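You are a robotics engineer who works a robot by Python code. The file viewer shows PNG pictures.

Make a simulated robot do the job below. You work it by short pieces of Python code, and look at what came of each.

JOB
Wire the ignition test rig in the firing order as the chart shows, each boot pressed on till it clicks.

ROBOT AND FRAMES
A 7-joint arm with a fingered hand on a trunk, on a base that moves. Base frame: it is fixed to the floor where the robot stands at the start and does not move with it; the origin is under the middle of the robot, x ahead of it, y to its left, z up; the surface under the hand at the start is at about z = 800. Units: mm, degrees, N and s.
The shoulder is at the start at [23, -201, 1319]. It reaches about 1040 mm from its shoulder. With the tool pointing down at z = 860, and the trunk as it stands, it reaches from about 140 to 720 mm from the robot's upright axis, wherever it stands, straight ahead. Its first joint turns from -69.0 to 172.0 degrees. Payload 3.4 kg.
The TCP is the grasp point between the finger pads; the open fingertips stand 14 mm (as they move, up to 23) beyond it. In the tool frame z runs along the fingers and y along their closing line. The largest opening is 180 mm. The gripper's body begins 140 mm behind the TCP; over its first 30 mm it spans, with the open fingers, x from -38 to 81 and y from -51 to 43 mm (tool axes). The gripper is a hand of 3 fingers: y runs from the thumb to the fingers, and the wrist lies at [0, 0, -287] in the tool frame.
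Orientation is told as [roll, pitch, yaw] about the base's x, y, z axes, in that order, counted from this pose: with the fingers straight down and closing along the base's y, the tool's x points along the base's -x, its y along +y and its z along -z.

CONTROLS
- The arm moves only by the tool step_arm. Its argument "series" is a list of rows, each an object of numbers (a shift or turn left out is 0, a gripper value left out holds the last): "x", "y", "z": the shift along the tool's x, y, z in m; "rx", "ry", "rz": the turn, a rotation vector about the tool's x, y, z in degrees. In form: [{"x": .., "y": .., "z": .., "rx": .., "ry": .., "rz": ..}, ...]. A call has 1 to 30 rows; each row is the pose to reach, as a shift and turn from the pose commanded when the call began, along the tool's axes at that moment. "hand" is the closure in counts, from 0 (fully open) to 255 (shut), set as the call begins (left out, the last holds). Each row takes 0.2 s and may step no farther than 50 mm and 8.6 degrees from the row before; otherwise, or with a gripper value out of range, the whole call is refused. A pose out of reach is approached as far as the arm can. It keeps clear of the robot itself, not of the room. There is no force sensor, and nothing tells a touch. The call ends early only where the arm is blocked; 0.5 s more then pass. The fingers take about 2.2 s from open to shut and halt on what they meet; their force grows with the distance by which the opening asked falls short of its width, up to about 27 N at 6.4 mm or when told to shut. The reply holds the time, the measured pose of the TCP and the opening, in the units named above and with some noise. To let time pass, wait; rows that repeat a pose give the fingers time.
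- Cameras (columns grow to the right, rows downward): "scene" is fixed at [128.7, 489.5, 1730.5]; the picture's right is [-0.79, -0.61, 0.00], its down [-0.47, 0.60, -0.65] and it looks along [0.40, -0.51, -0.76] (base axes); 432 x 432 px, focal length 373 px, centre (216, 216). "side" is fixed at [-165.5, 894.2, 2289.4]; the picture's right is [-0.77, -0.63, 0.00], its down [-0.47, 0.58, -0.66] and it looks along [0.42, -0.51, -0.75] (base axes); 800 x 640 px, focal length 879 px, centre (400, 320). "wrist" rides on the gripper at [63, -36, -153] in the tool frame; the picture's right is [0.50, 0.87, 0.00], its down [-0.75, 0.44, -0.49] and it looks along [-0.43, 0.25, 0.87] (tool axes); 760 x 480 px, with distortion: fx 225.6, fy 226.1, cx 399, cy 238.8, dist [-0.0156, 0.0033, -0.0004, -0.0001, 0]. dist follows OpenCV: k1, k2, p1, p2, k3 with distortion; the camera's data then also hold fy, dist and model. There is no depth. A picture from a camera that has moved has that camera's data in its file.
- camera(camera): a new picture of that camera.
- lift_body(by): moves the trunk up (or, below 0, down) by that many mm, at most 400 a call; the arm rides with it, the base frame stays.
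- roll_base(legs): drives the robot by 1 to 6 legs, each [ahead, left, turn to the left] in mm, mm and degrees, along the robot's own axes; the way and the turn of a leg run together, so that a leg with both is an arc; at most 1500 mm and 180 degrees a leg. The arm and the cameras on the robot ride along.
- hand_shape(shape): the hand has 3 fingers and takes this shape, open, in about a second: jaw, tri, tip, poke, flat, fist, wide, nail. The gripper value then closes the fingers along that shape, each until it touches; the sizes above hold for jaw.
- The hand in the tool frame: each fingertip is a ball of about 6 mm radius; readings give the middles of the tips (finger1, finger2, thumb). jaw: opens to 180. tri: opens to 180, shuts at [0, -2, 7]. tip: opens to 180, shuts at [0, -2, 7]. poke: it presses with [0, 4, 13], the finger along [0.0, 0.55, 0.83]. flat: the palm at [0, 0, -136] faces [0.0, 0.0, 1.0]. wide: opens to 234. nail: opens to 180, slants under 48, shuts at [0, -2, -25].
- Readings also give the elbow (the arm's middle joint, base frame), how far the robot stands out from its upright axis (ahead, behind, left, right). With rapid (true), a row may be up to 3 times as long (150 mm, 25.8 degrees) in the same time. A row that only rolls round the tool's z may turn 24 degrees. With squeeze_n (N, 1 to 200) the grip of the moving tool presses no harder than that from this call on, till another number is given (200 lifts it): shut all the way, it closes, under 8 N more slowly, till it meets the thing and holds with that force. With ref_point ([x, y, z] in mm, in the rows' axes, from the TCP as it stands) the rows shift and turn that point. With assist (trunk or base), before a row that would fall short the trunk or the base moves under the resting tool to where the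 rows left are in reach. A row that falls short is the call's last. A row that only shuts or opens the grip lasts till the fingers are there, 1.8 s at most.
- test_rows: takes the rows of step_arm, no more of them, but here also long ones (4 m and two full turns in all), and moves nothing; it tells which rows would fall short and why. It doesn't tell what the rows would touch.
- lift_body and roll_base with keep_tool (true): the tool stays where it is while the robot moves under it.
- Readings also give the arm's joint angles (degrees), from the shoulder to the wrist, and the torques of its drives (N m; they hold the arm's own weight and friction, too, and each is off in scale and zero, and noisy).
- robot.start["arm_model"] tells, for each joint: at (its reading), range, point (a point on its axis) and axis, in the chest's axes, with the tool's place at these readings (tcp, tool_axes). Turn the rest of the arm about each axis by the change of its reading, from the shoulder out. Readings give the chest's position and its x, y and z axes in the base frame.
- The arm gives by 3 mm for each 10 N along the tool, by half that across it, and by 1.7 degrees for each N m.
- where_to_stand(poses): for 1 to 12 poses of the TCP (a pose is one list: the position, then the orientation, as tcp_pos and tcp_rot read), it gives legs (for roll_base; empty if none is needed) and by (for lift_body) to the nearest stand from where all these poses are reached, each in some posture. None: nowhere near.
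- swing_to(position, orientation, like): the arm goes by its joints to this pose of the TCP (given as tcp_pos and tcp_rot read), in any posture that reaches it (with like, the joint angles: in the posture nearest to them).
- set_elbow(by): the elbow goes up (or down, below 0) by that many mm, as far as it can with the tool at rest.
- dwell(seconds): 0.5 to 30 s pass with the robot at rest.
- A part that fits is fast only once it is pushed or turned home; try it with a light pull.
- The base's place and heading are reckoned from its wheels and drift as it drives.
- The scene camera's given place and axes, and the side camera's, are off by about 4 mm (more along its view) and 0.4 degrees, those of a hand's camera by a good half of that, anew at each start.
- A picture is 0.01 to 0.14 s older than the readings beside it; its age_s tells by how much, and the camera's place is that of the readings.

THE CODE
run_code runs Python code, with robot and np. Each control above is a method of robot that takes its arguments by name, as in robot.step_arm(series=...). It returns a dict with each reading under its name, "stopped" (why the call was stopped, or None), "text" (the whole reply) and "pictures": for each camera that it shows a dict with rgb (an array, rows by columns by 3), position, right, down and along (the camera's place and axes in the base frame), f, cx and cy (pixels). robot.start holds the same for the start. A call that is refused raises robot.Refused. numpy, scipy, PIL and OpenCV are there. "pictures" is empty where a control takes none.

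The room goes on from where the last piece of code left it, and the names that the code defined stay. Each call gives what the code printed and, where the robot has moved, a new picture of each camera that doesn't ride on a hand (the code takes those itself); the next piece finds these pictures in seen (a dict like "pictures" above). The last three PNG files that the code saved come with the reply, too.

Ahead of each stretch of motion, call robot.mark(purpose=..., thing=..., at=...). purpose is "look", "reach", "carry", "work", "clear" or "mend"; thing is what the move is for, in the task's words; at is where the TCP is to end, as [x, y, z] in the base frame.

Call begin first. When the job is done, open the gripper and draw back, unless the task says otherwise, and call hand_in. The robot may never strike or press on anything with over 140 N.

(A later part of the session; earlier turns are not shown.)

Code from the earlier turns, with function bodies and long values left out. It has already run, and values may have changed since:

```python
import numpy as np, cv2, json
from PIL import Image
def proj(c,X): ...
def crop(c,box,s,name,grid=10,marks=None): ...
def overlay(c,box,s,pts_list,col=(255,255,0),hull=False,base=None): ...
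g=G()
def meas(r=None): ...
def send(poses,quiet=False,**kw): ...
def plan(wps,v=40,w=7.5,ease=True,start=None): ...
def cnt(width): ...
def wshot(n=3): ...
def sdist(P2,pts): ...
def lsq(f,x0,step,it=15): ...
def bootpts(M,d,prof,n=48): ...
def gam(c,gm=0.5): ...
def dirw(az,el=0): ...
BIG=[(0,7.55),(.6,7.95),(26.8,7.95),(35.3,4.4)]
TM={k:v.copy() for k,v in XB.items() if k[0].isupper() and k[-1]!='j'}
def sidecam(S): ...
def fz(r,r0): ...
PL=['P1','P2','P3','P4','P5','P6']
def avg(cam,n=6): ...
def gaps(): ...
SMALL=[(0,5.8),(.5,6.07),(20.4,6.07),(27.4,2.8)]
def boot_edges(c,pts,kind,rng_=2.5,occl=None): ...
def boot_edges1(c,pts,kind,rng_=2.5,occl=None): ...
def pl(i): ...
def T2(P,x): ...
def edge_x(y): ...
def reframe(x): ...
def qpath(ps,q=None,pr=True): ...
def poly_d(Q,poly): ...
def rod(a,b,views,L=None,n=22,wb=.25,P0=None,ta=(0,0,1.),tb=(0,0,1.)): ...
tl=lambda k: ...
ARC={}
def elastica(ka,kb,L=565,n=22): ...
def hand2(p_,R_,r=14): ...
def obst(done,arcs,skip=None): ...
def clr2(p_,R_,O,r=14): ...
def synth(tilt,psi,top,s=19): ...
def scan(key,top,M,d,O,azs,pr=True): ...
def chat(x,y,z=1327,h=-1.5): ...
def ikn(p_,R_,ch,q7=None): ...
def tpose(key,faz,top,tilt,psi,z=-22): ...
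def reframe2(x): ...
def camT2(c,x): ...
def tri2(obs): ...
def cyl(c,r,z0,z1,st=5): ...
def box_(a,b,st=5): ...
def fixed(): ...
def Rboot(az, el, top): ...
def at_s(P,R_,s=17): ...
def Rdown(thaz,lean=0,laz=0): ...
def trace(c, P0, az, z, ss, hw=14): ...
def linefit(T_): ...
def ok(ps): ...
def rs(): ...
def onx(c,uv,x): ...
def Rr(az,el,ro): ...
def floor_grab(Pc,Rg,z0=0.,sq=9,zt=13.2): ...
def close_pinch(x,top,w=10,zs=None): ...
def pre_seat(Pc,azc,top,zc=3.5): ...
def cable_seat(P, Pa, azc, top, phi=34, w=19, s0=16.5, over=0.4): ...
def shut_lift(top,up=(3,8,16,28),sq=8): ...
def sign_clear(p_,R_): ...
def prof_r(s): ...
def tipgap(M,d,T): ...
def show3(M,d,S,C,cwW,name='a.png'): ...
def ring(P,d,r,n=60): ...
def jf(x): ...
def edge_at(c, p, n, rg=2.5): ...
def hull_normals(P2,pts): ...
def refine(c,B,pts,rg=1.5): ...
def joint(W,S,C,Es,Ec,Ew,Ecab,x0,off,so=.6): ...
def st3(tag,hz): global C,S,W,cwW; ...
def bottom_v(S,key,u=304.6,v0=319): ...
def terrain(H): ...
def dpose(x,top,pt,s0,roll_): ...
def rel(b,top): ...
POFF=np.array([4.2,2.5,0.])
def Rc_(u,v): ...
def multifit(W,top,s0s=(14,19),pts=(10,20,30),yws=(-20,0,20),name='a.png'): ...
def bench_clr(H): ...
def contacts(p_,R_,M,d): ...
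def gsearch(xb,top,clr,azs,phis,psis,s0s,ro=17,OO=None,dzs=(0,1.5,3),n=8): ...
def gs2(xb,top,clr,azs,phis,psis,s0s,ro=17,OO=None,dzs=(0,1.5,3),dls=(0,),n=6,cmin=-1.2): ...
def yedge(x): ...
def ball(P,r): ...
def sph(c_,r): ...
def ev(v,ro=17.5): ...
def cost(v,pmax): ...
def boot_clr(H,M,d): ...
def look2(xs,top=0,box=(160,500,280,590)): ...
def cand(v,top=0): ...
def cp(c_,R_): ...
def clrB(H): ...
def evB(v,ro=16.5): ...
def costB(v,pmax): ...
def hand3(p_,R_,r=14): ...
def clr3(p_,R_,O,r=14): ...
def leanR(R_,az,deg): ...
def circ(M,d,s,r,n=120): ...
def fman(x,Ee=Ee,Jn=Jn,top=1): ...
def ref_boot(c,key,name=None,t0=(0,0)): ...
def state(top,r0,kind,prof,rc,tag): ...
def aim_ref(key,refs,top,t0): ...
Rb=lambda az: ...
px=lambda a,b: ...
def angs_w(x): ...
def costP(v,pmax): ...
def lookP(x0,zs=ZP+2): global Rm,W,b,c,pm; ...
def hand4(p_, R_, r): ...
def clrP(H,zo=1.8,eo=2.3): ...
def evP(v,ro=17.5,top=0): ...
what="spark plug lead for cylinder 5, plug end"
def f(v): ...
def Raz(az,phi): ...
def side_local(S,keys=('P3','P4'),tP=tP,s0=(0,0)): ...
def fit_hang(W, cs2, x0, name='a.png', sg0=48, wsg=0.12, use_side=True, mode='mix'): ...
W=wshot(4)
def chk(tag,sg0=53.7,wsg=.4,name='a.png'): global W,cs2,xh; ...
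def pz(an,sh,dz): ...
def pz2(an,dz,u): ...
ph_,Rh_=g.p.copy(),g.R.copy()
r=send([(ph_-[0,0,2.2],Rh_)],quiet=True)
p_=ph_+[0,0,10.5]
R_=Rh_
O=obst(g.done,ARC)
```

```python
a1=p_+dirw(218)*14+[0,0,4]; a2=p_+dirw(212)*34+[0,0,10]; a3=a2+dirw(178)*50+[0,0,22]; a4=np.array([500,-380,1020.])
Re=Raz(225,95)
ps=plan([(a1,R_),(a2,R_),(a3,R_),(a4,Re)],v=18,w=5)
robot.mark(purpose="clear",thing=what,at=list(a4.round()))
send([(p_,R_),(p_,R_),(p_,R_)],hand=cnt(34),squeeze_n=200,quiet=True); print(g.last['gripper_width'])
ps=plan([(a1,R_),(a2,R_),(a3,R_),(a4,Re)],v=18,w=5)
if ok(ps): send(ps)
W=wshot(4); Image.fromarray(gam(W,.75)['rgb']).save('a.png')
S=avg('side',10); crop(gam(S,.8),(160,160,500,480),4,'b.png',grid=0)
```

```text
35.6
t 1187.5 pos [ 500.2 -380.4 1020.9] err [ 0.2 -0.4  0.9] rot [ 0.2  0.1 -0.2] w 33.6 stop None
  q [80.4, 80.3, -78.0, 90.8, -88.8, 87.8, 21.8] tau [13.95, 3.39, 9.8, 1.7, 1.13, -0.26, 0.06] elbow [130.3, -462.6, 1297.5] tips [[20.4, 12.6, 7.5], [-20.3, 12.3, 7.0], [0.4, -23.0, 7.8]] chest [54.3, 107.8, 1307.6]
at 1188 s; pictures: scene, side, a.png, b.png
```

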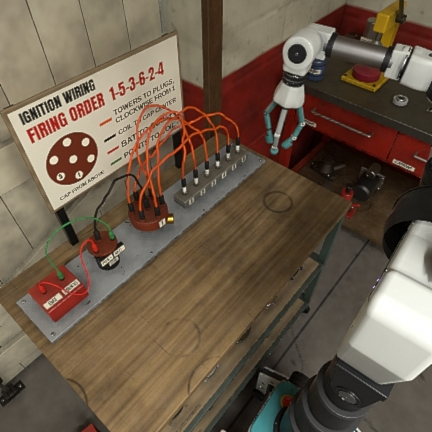

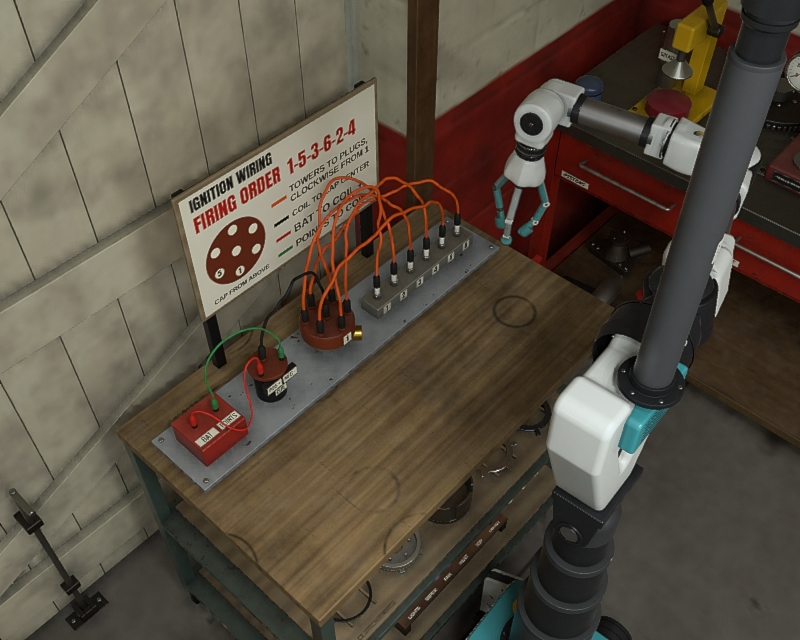

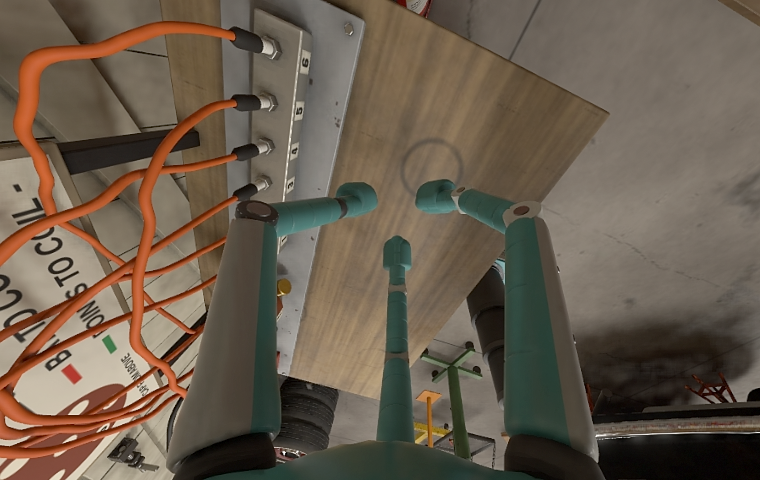

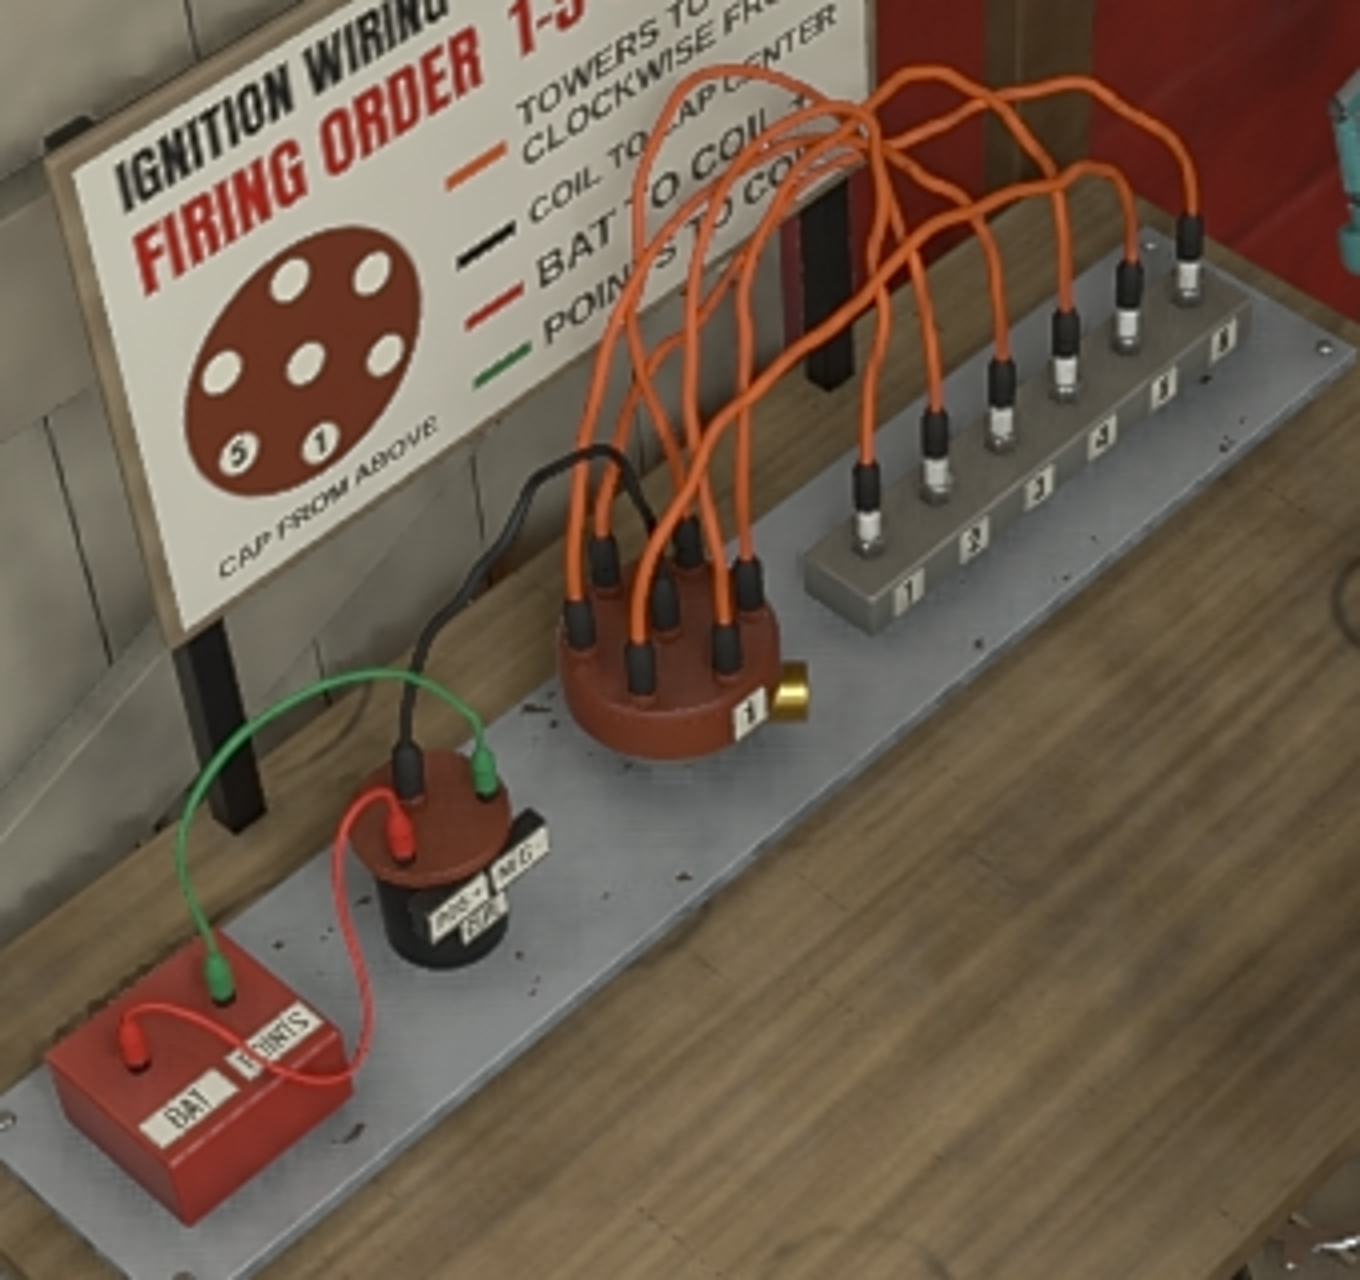

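```python
S=avg('side',14); c0=sidecam(S); D=np.array([0,0,-1.]); ims=[]
for k in TM:
    small=k in('CP','CN','BAT','PTS'); prof=SMALL if small else BIG; kind='black' if not small else ('red' if k in('CP','BAT') else 'green')
    seat=9.3 if small else 11.3
    M=TM[k]-(POFF if k in PL else 0)+[0,0,-seat]; s=np.zeros(2); n=0
    try:
        for rg in(2,1.5,1.1):
            c2=dict(c0); c2['cx']+=s[0]; c2['cy']+=s[1]; a=proj(c2,M-D*prof[-1][0])
            E=boot_edges(c2,bootpts(M,D,prof),kind,rg,lambda e,teal:np.linalg.norm(e-a)<2).reshape(-1,2); n=len(E)
            def f(s):
                c2=dict(c0); c2['cx']+=s[0]; c2['cy']+=s[1]; r=sdist(proj(c2,bootpts(M,D,prof)),E); return np.r_[np.sign(r)*np.sqrt(np.log1p((r/.3)**2))*.3,s*.03]
            s,r_=lsq(f,s,np.array([.05,.05]),8)
    except Exception as e: pass
    print(k,s.round(2),n,end=' | ')
    q=proj(c0,M+[0,0,12]); box=[int(q[0])-10,int(q[1])-14,int(q[0])+10,int(q[1])+14]
    im=overlay(c0,box,8,[bootpts(M,D,prof)],hull=True,base=crop(gam(c0,.7),box,8,None,grid=0)); im=np.ascontiguousarray(im)
    import cv2; cv2.putText(im,k,(4,16),cv2.FONT_HERSHEY_SIMPLEX,.6,(0,255,255),2); ims.append(im)
Image.fromarray(np.vstack([np.hstack(ims[:9]),np.hstack(ims[9:18])])).save('a.png')
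st=robot.start['pictures']['side']['rgb']; Image.fromarray(np.hstack([st,S['rgb']])).save('b.png')
df=np.abs(st.astype(float)-S['rgb'].astype(float)).max(2); Image.fromarray(np.clip(df*4,0,255).astype(np.uint8)).save('c.png')
```

```text
BAT [0. 0.] 0 | CC [-0.27  0.29] 16 | CN [0.28 0.93] 21 | CP [0. 0.] 0 | HT [ 0.3  -0.15] 27 | P1 [-0.21 -0.41] 24 | P2 [-0.13 -0.5 ] 24 | P3 [ 0.12 -0.41] 24 | P4 [ 0.03 -0.32] 23 | P5 [ 0.23 -0.3 ] 24 | P6 [ 0.09 -0.47] 22 | PTS [0.34 0.95] 21 | T1 [0.01 0.24] 24 | T2 [ 0.34 -0.27] 20 | T3 [-0.08 -0.15] 20 | T4 [-0.04  0.19] 16 | T5 [-0.09  0.39] 26 | T6 [-0.04 -0.04] 24 |
at 1188 s; pictures: a.png, b.png, c.png
```

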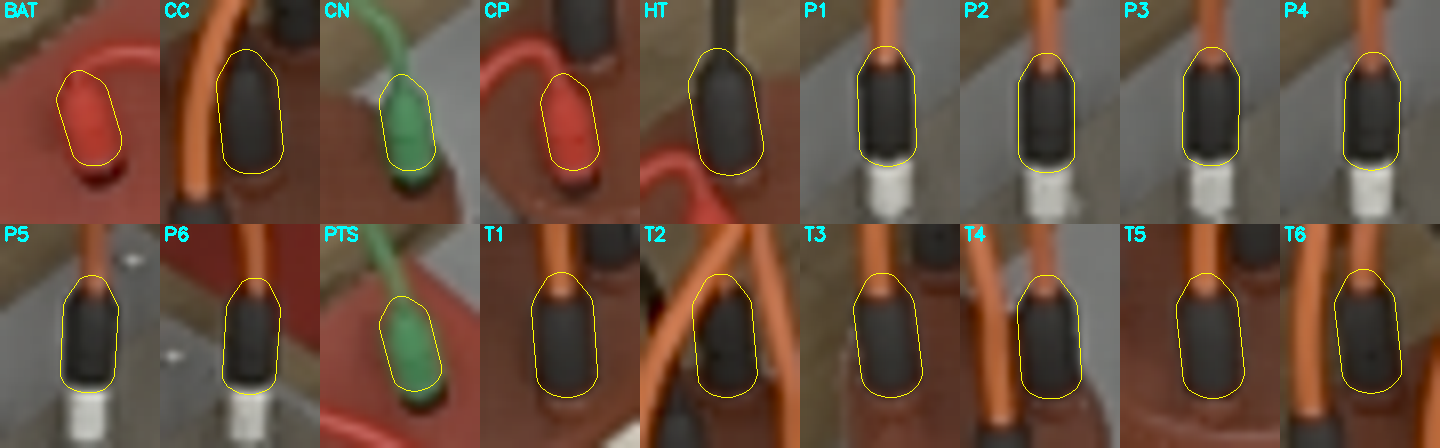

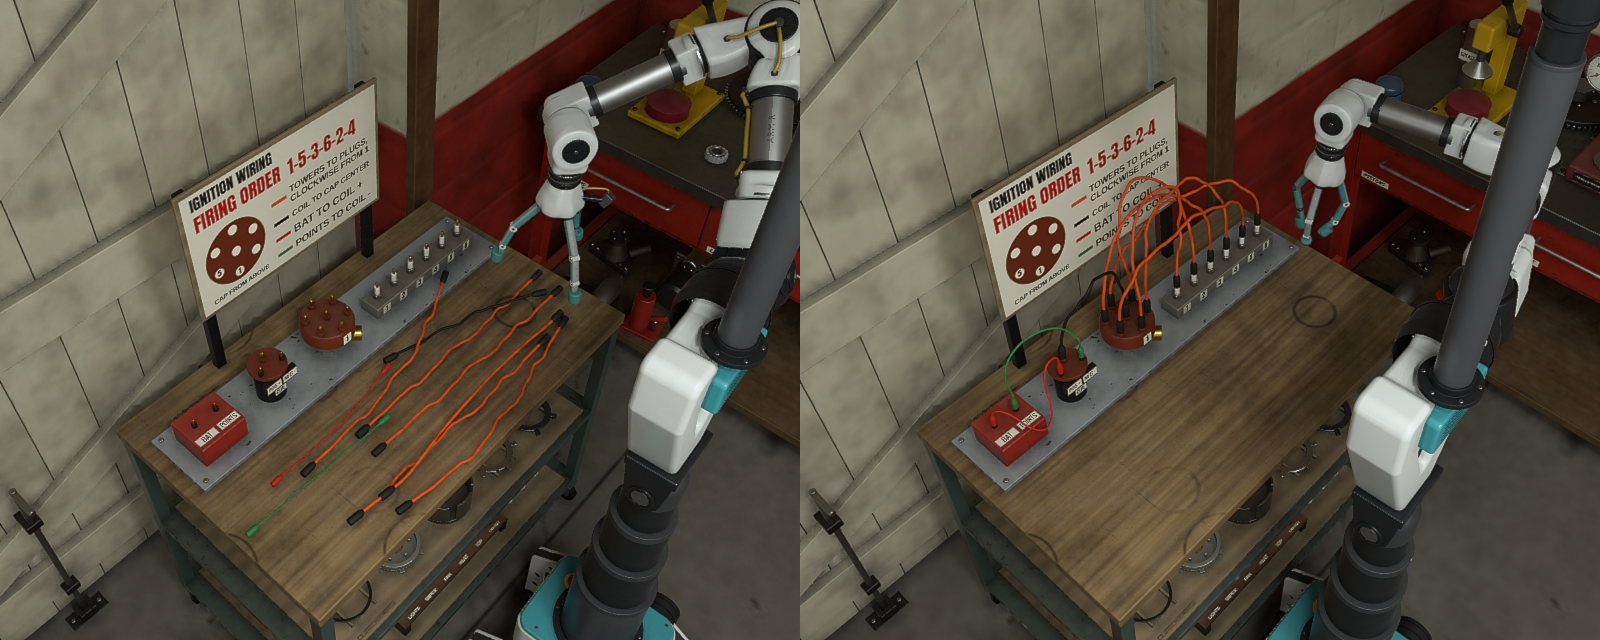

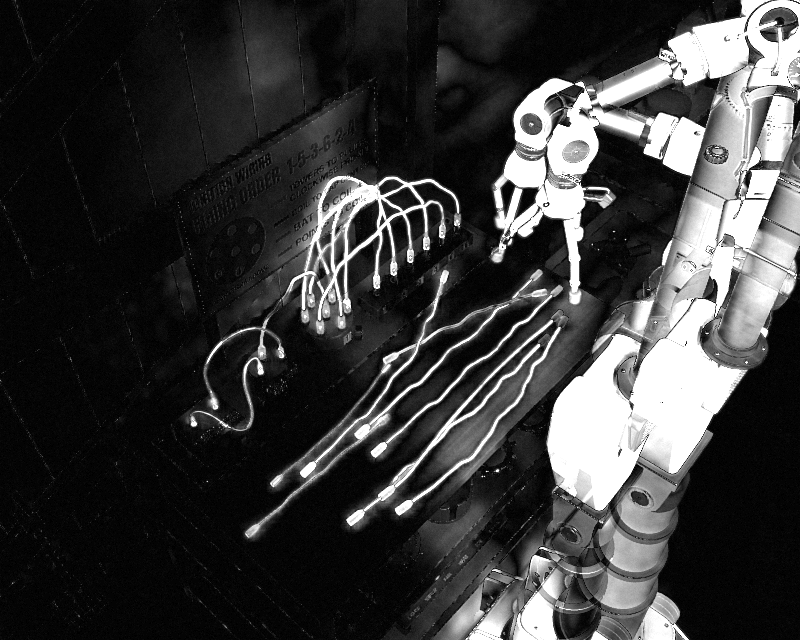

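```python
pe=np.array([425,-350,1050.]); ps=plan([(pe,g.R)],v=14)
robot.mark(purpose="clear",thing="ignition test rig",at=list(pe))
if ok(ps): send(ps,hand=0)
S=avg('side',8); crop(gam(S,.8),(160,160,500,480),3,'a.png',grid=0)
```

```text
t 1189.7 pos [ 423.3 -351.3 1048.8] err [-1.7 -1.3 -1.2] rot [ 0.  -0.2 -0.1] w 179.6 stop None
  q [80.4, 90.1, -75.2, 106.3, -86.3, 90.0, 27.9] tau [9.69, 4.39, 9.83, 1.75, 1.25, -0.16, 0.13] elbow [64.5, -473.3, 1312.8] tips [[84.2, 47.9, 6.7], [-84.7, 48.1, 7.5], [-0.4, -95.9, 7.5]] chest [53.1, 107.1, 1307.0]
at 1190 s; pictures: scene, side, a.png
```

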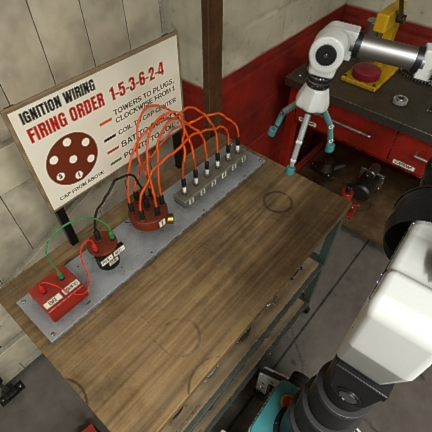

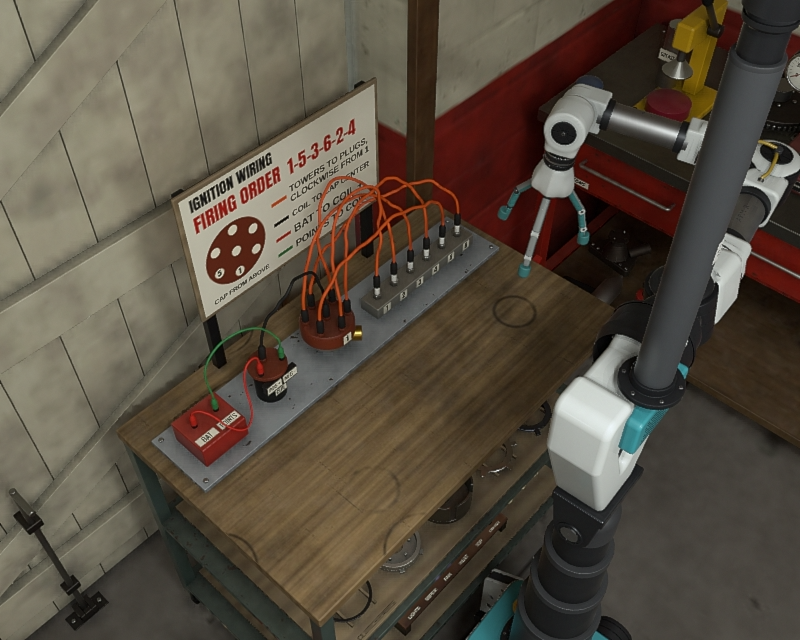

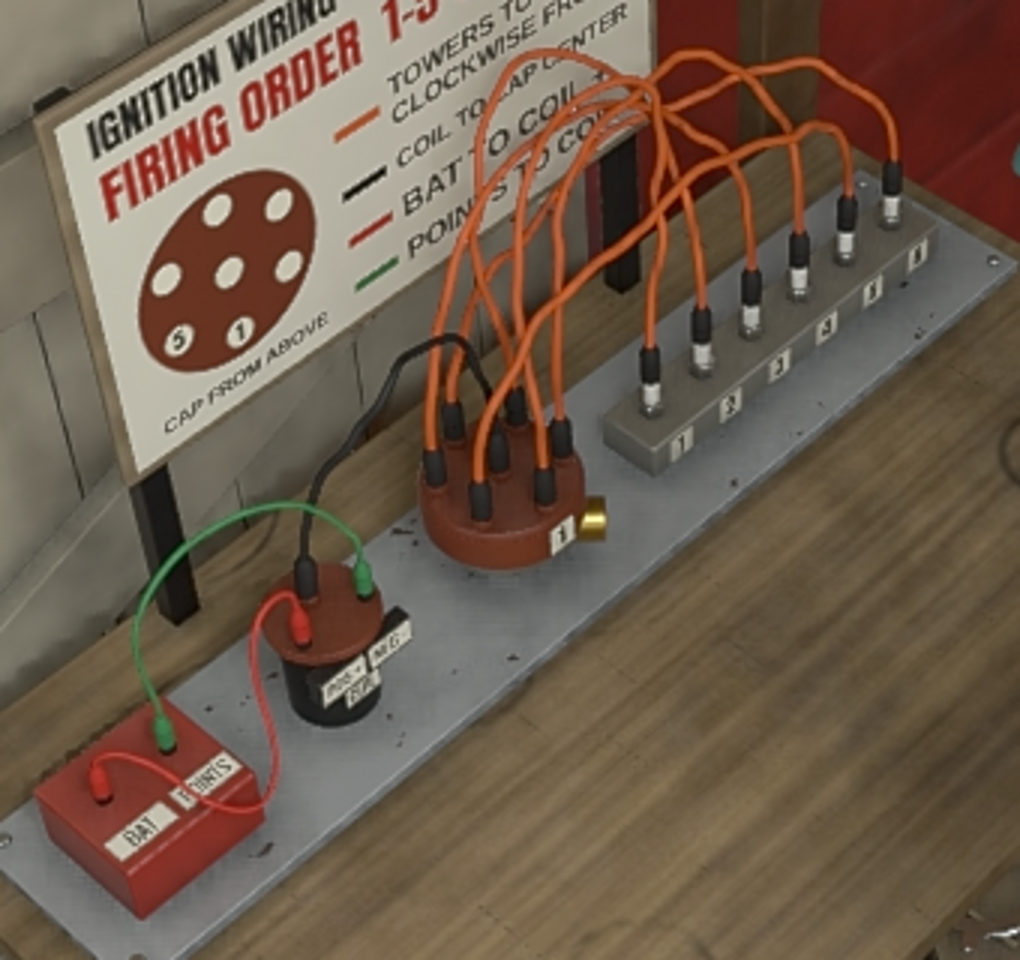

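Request:
hand_in()

```text
Handed in.
```

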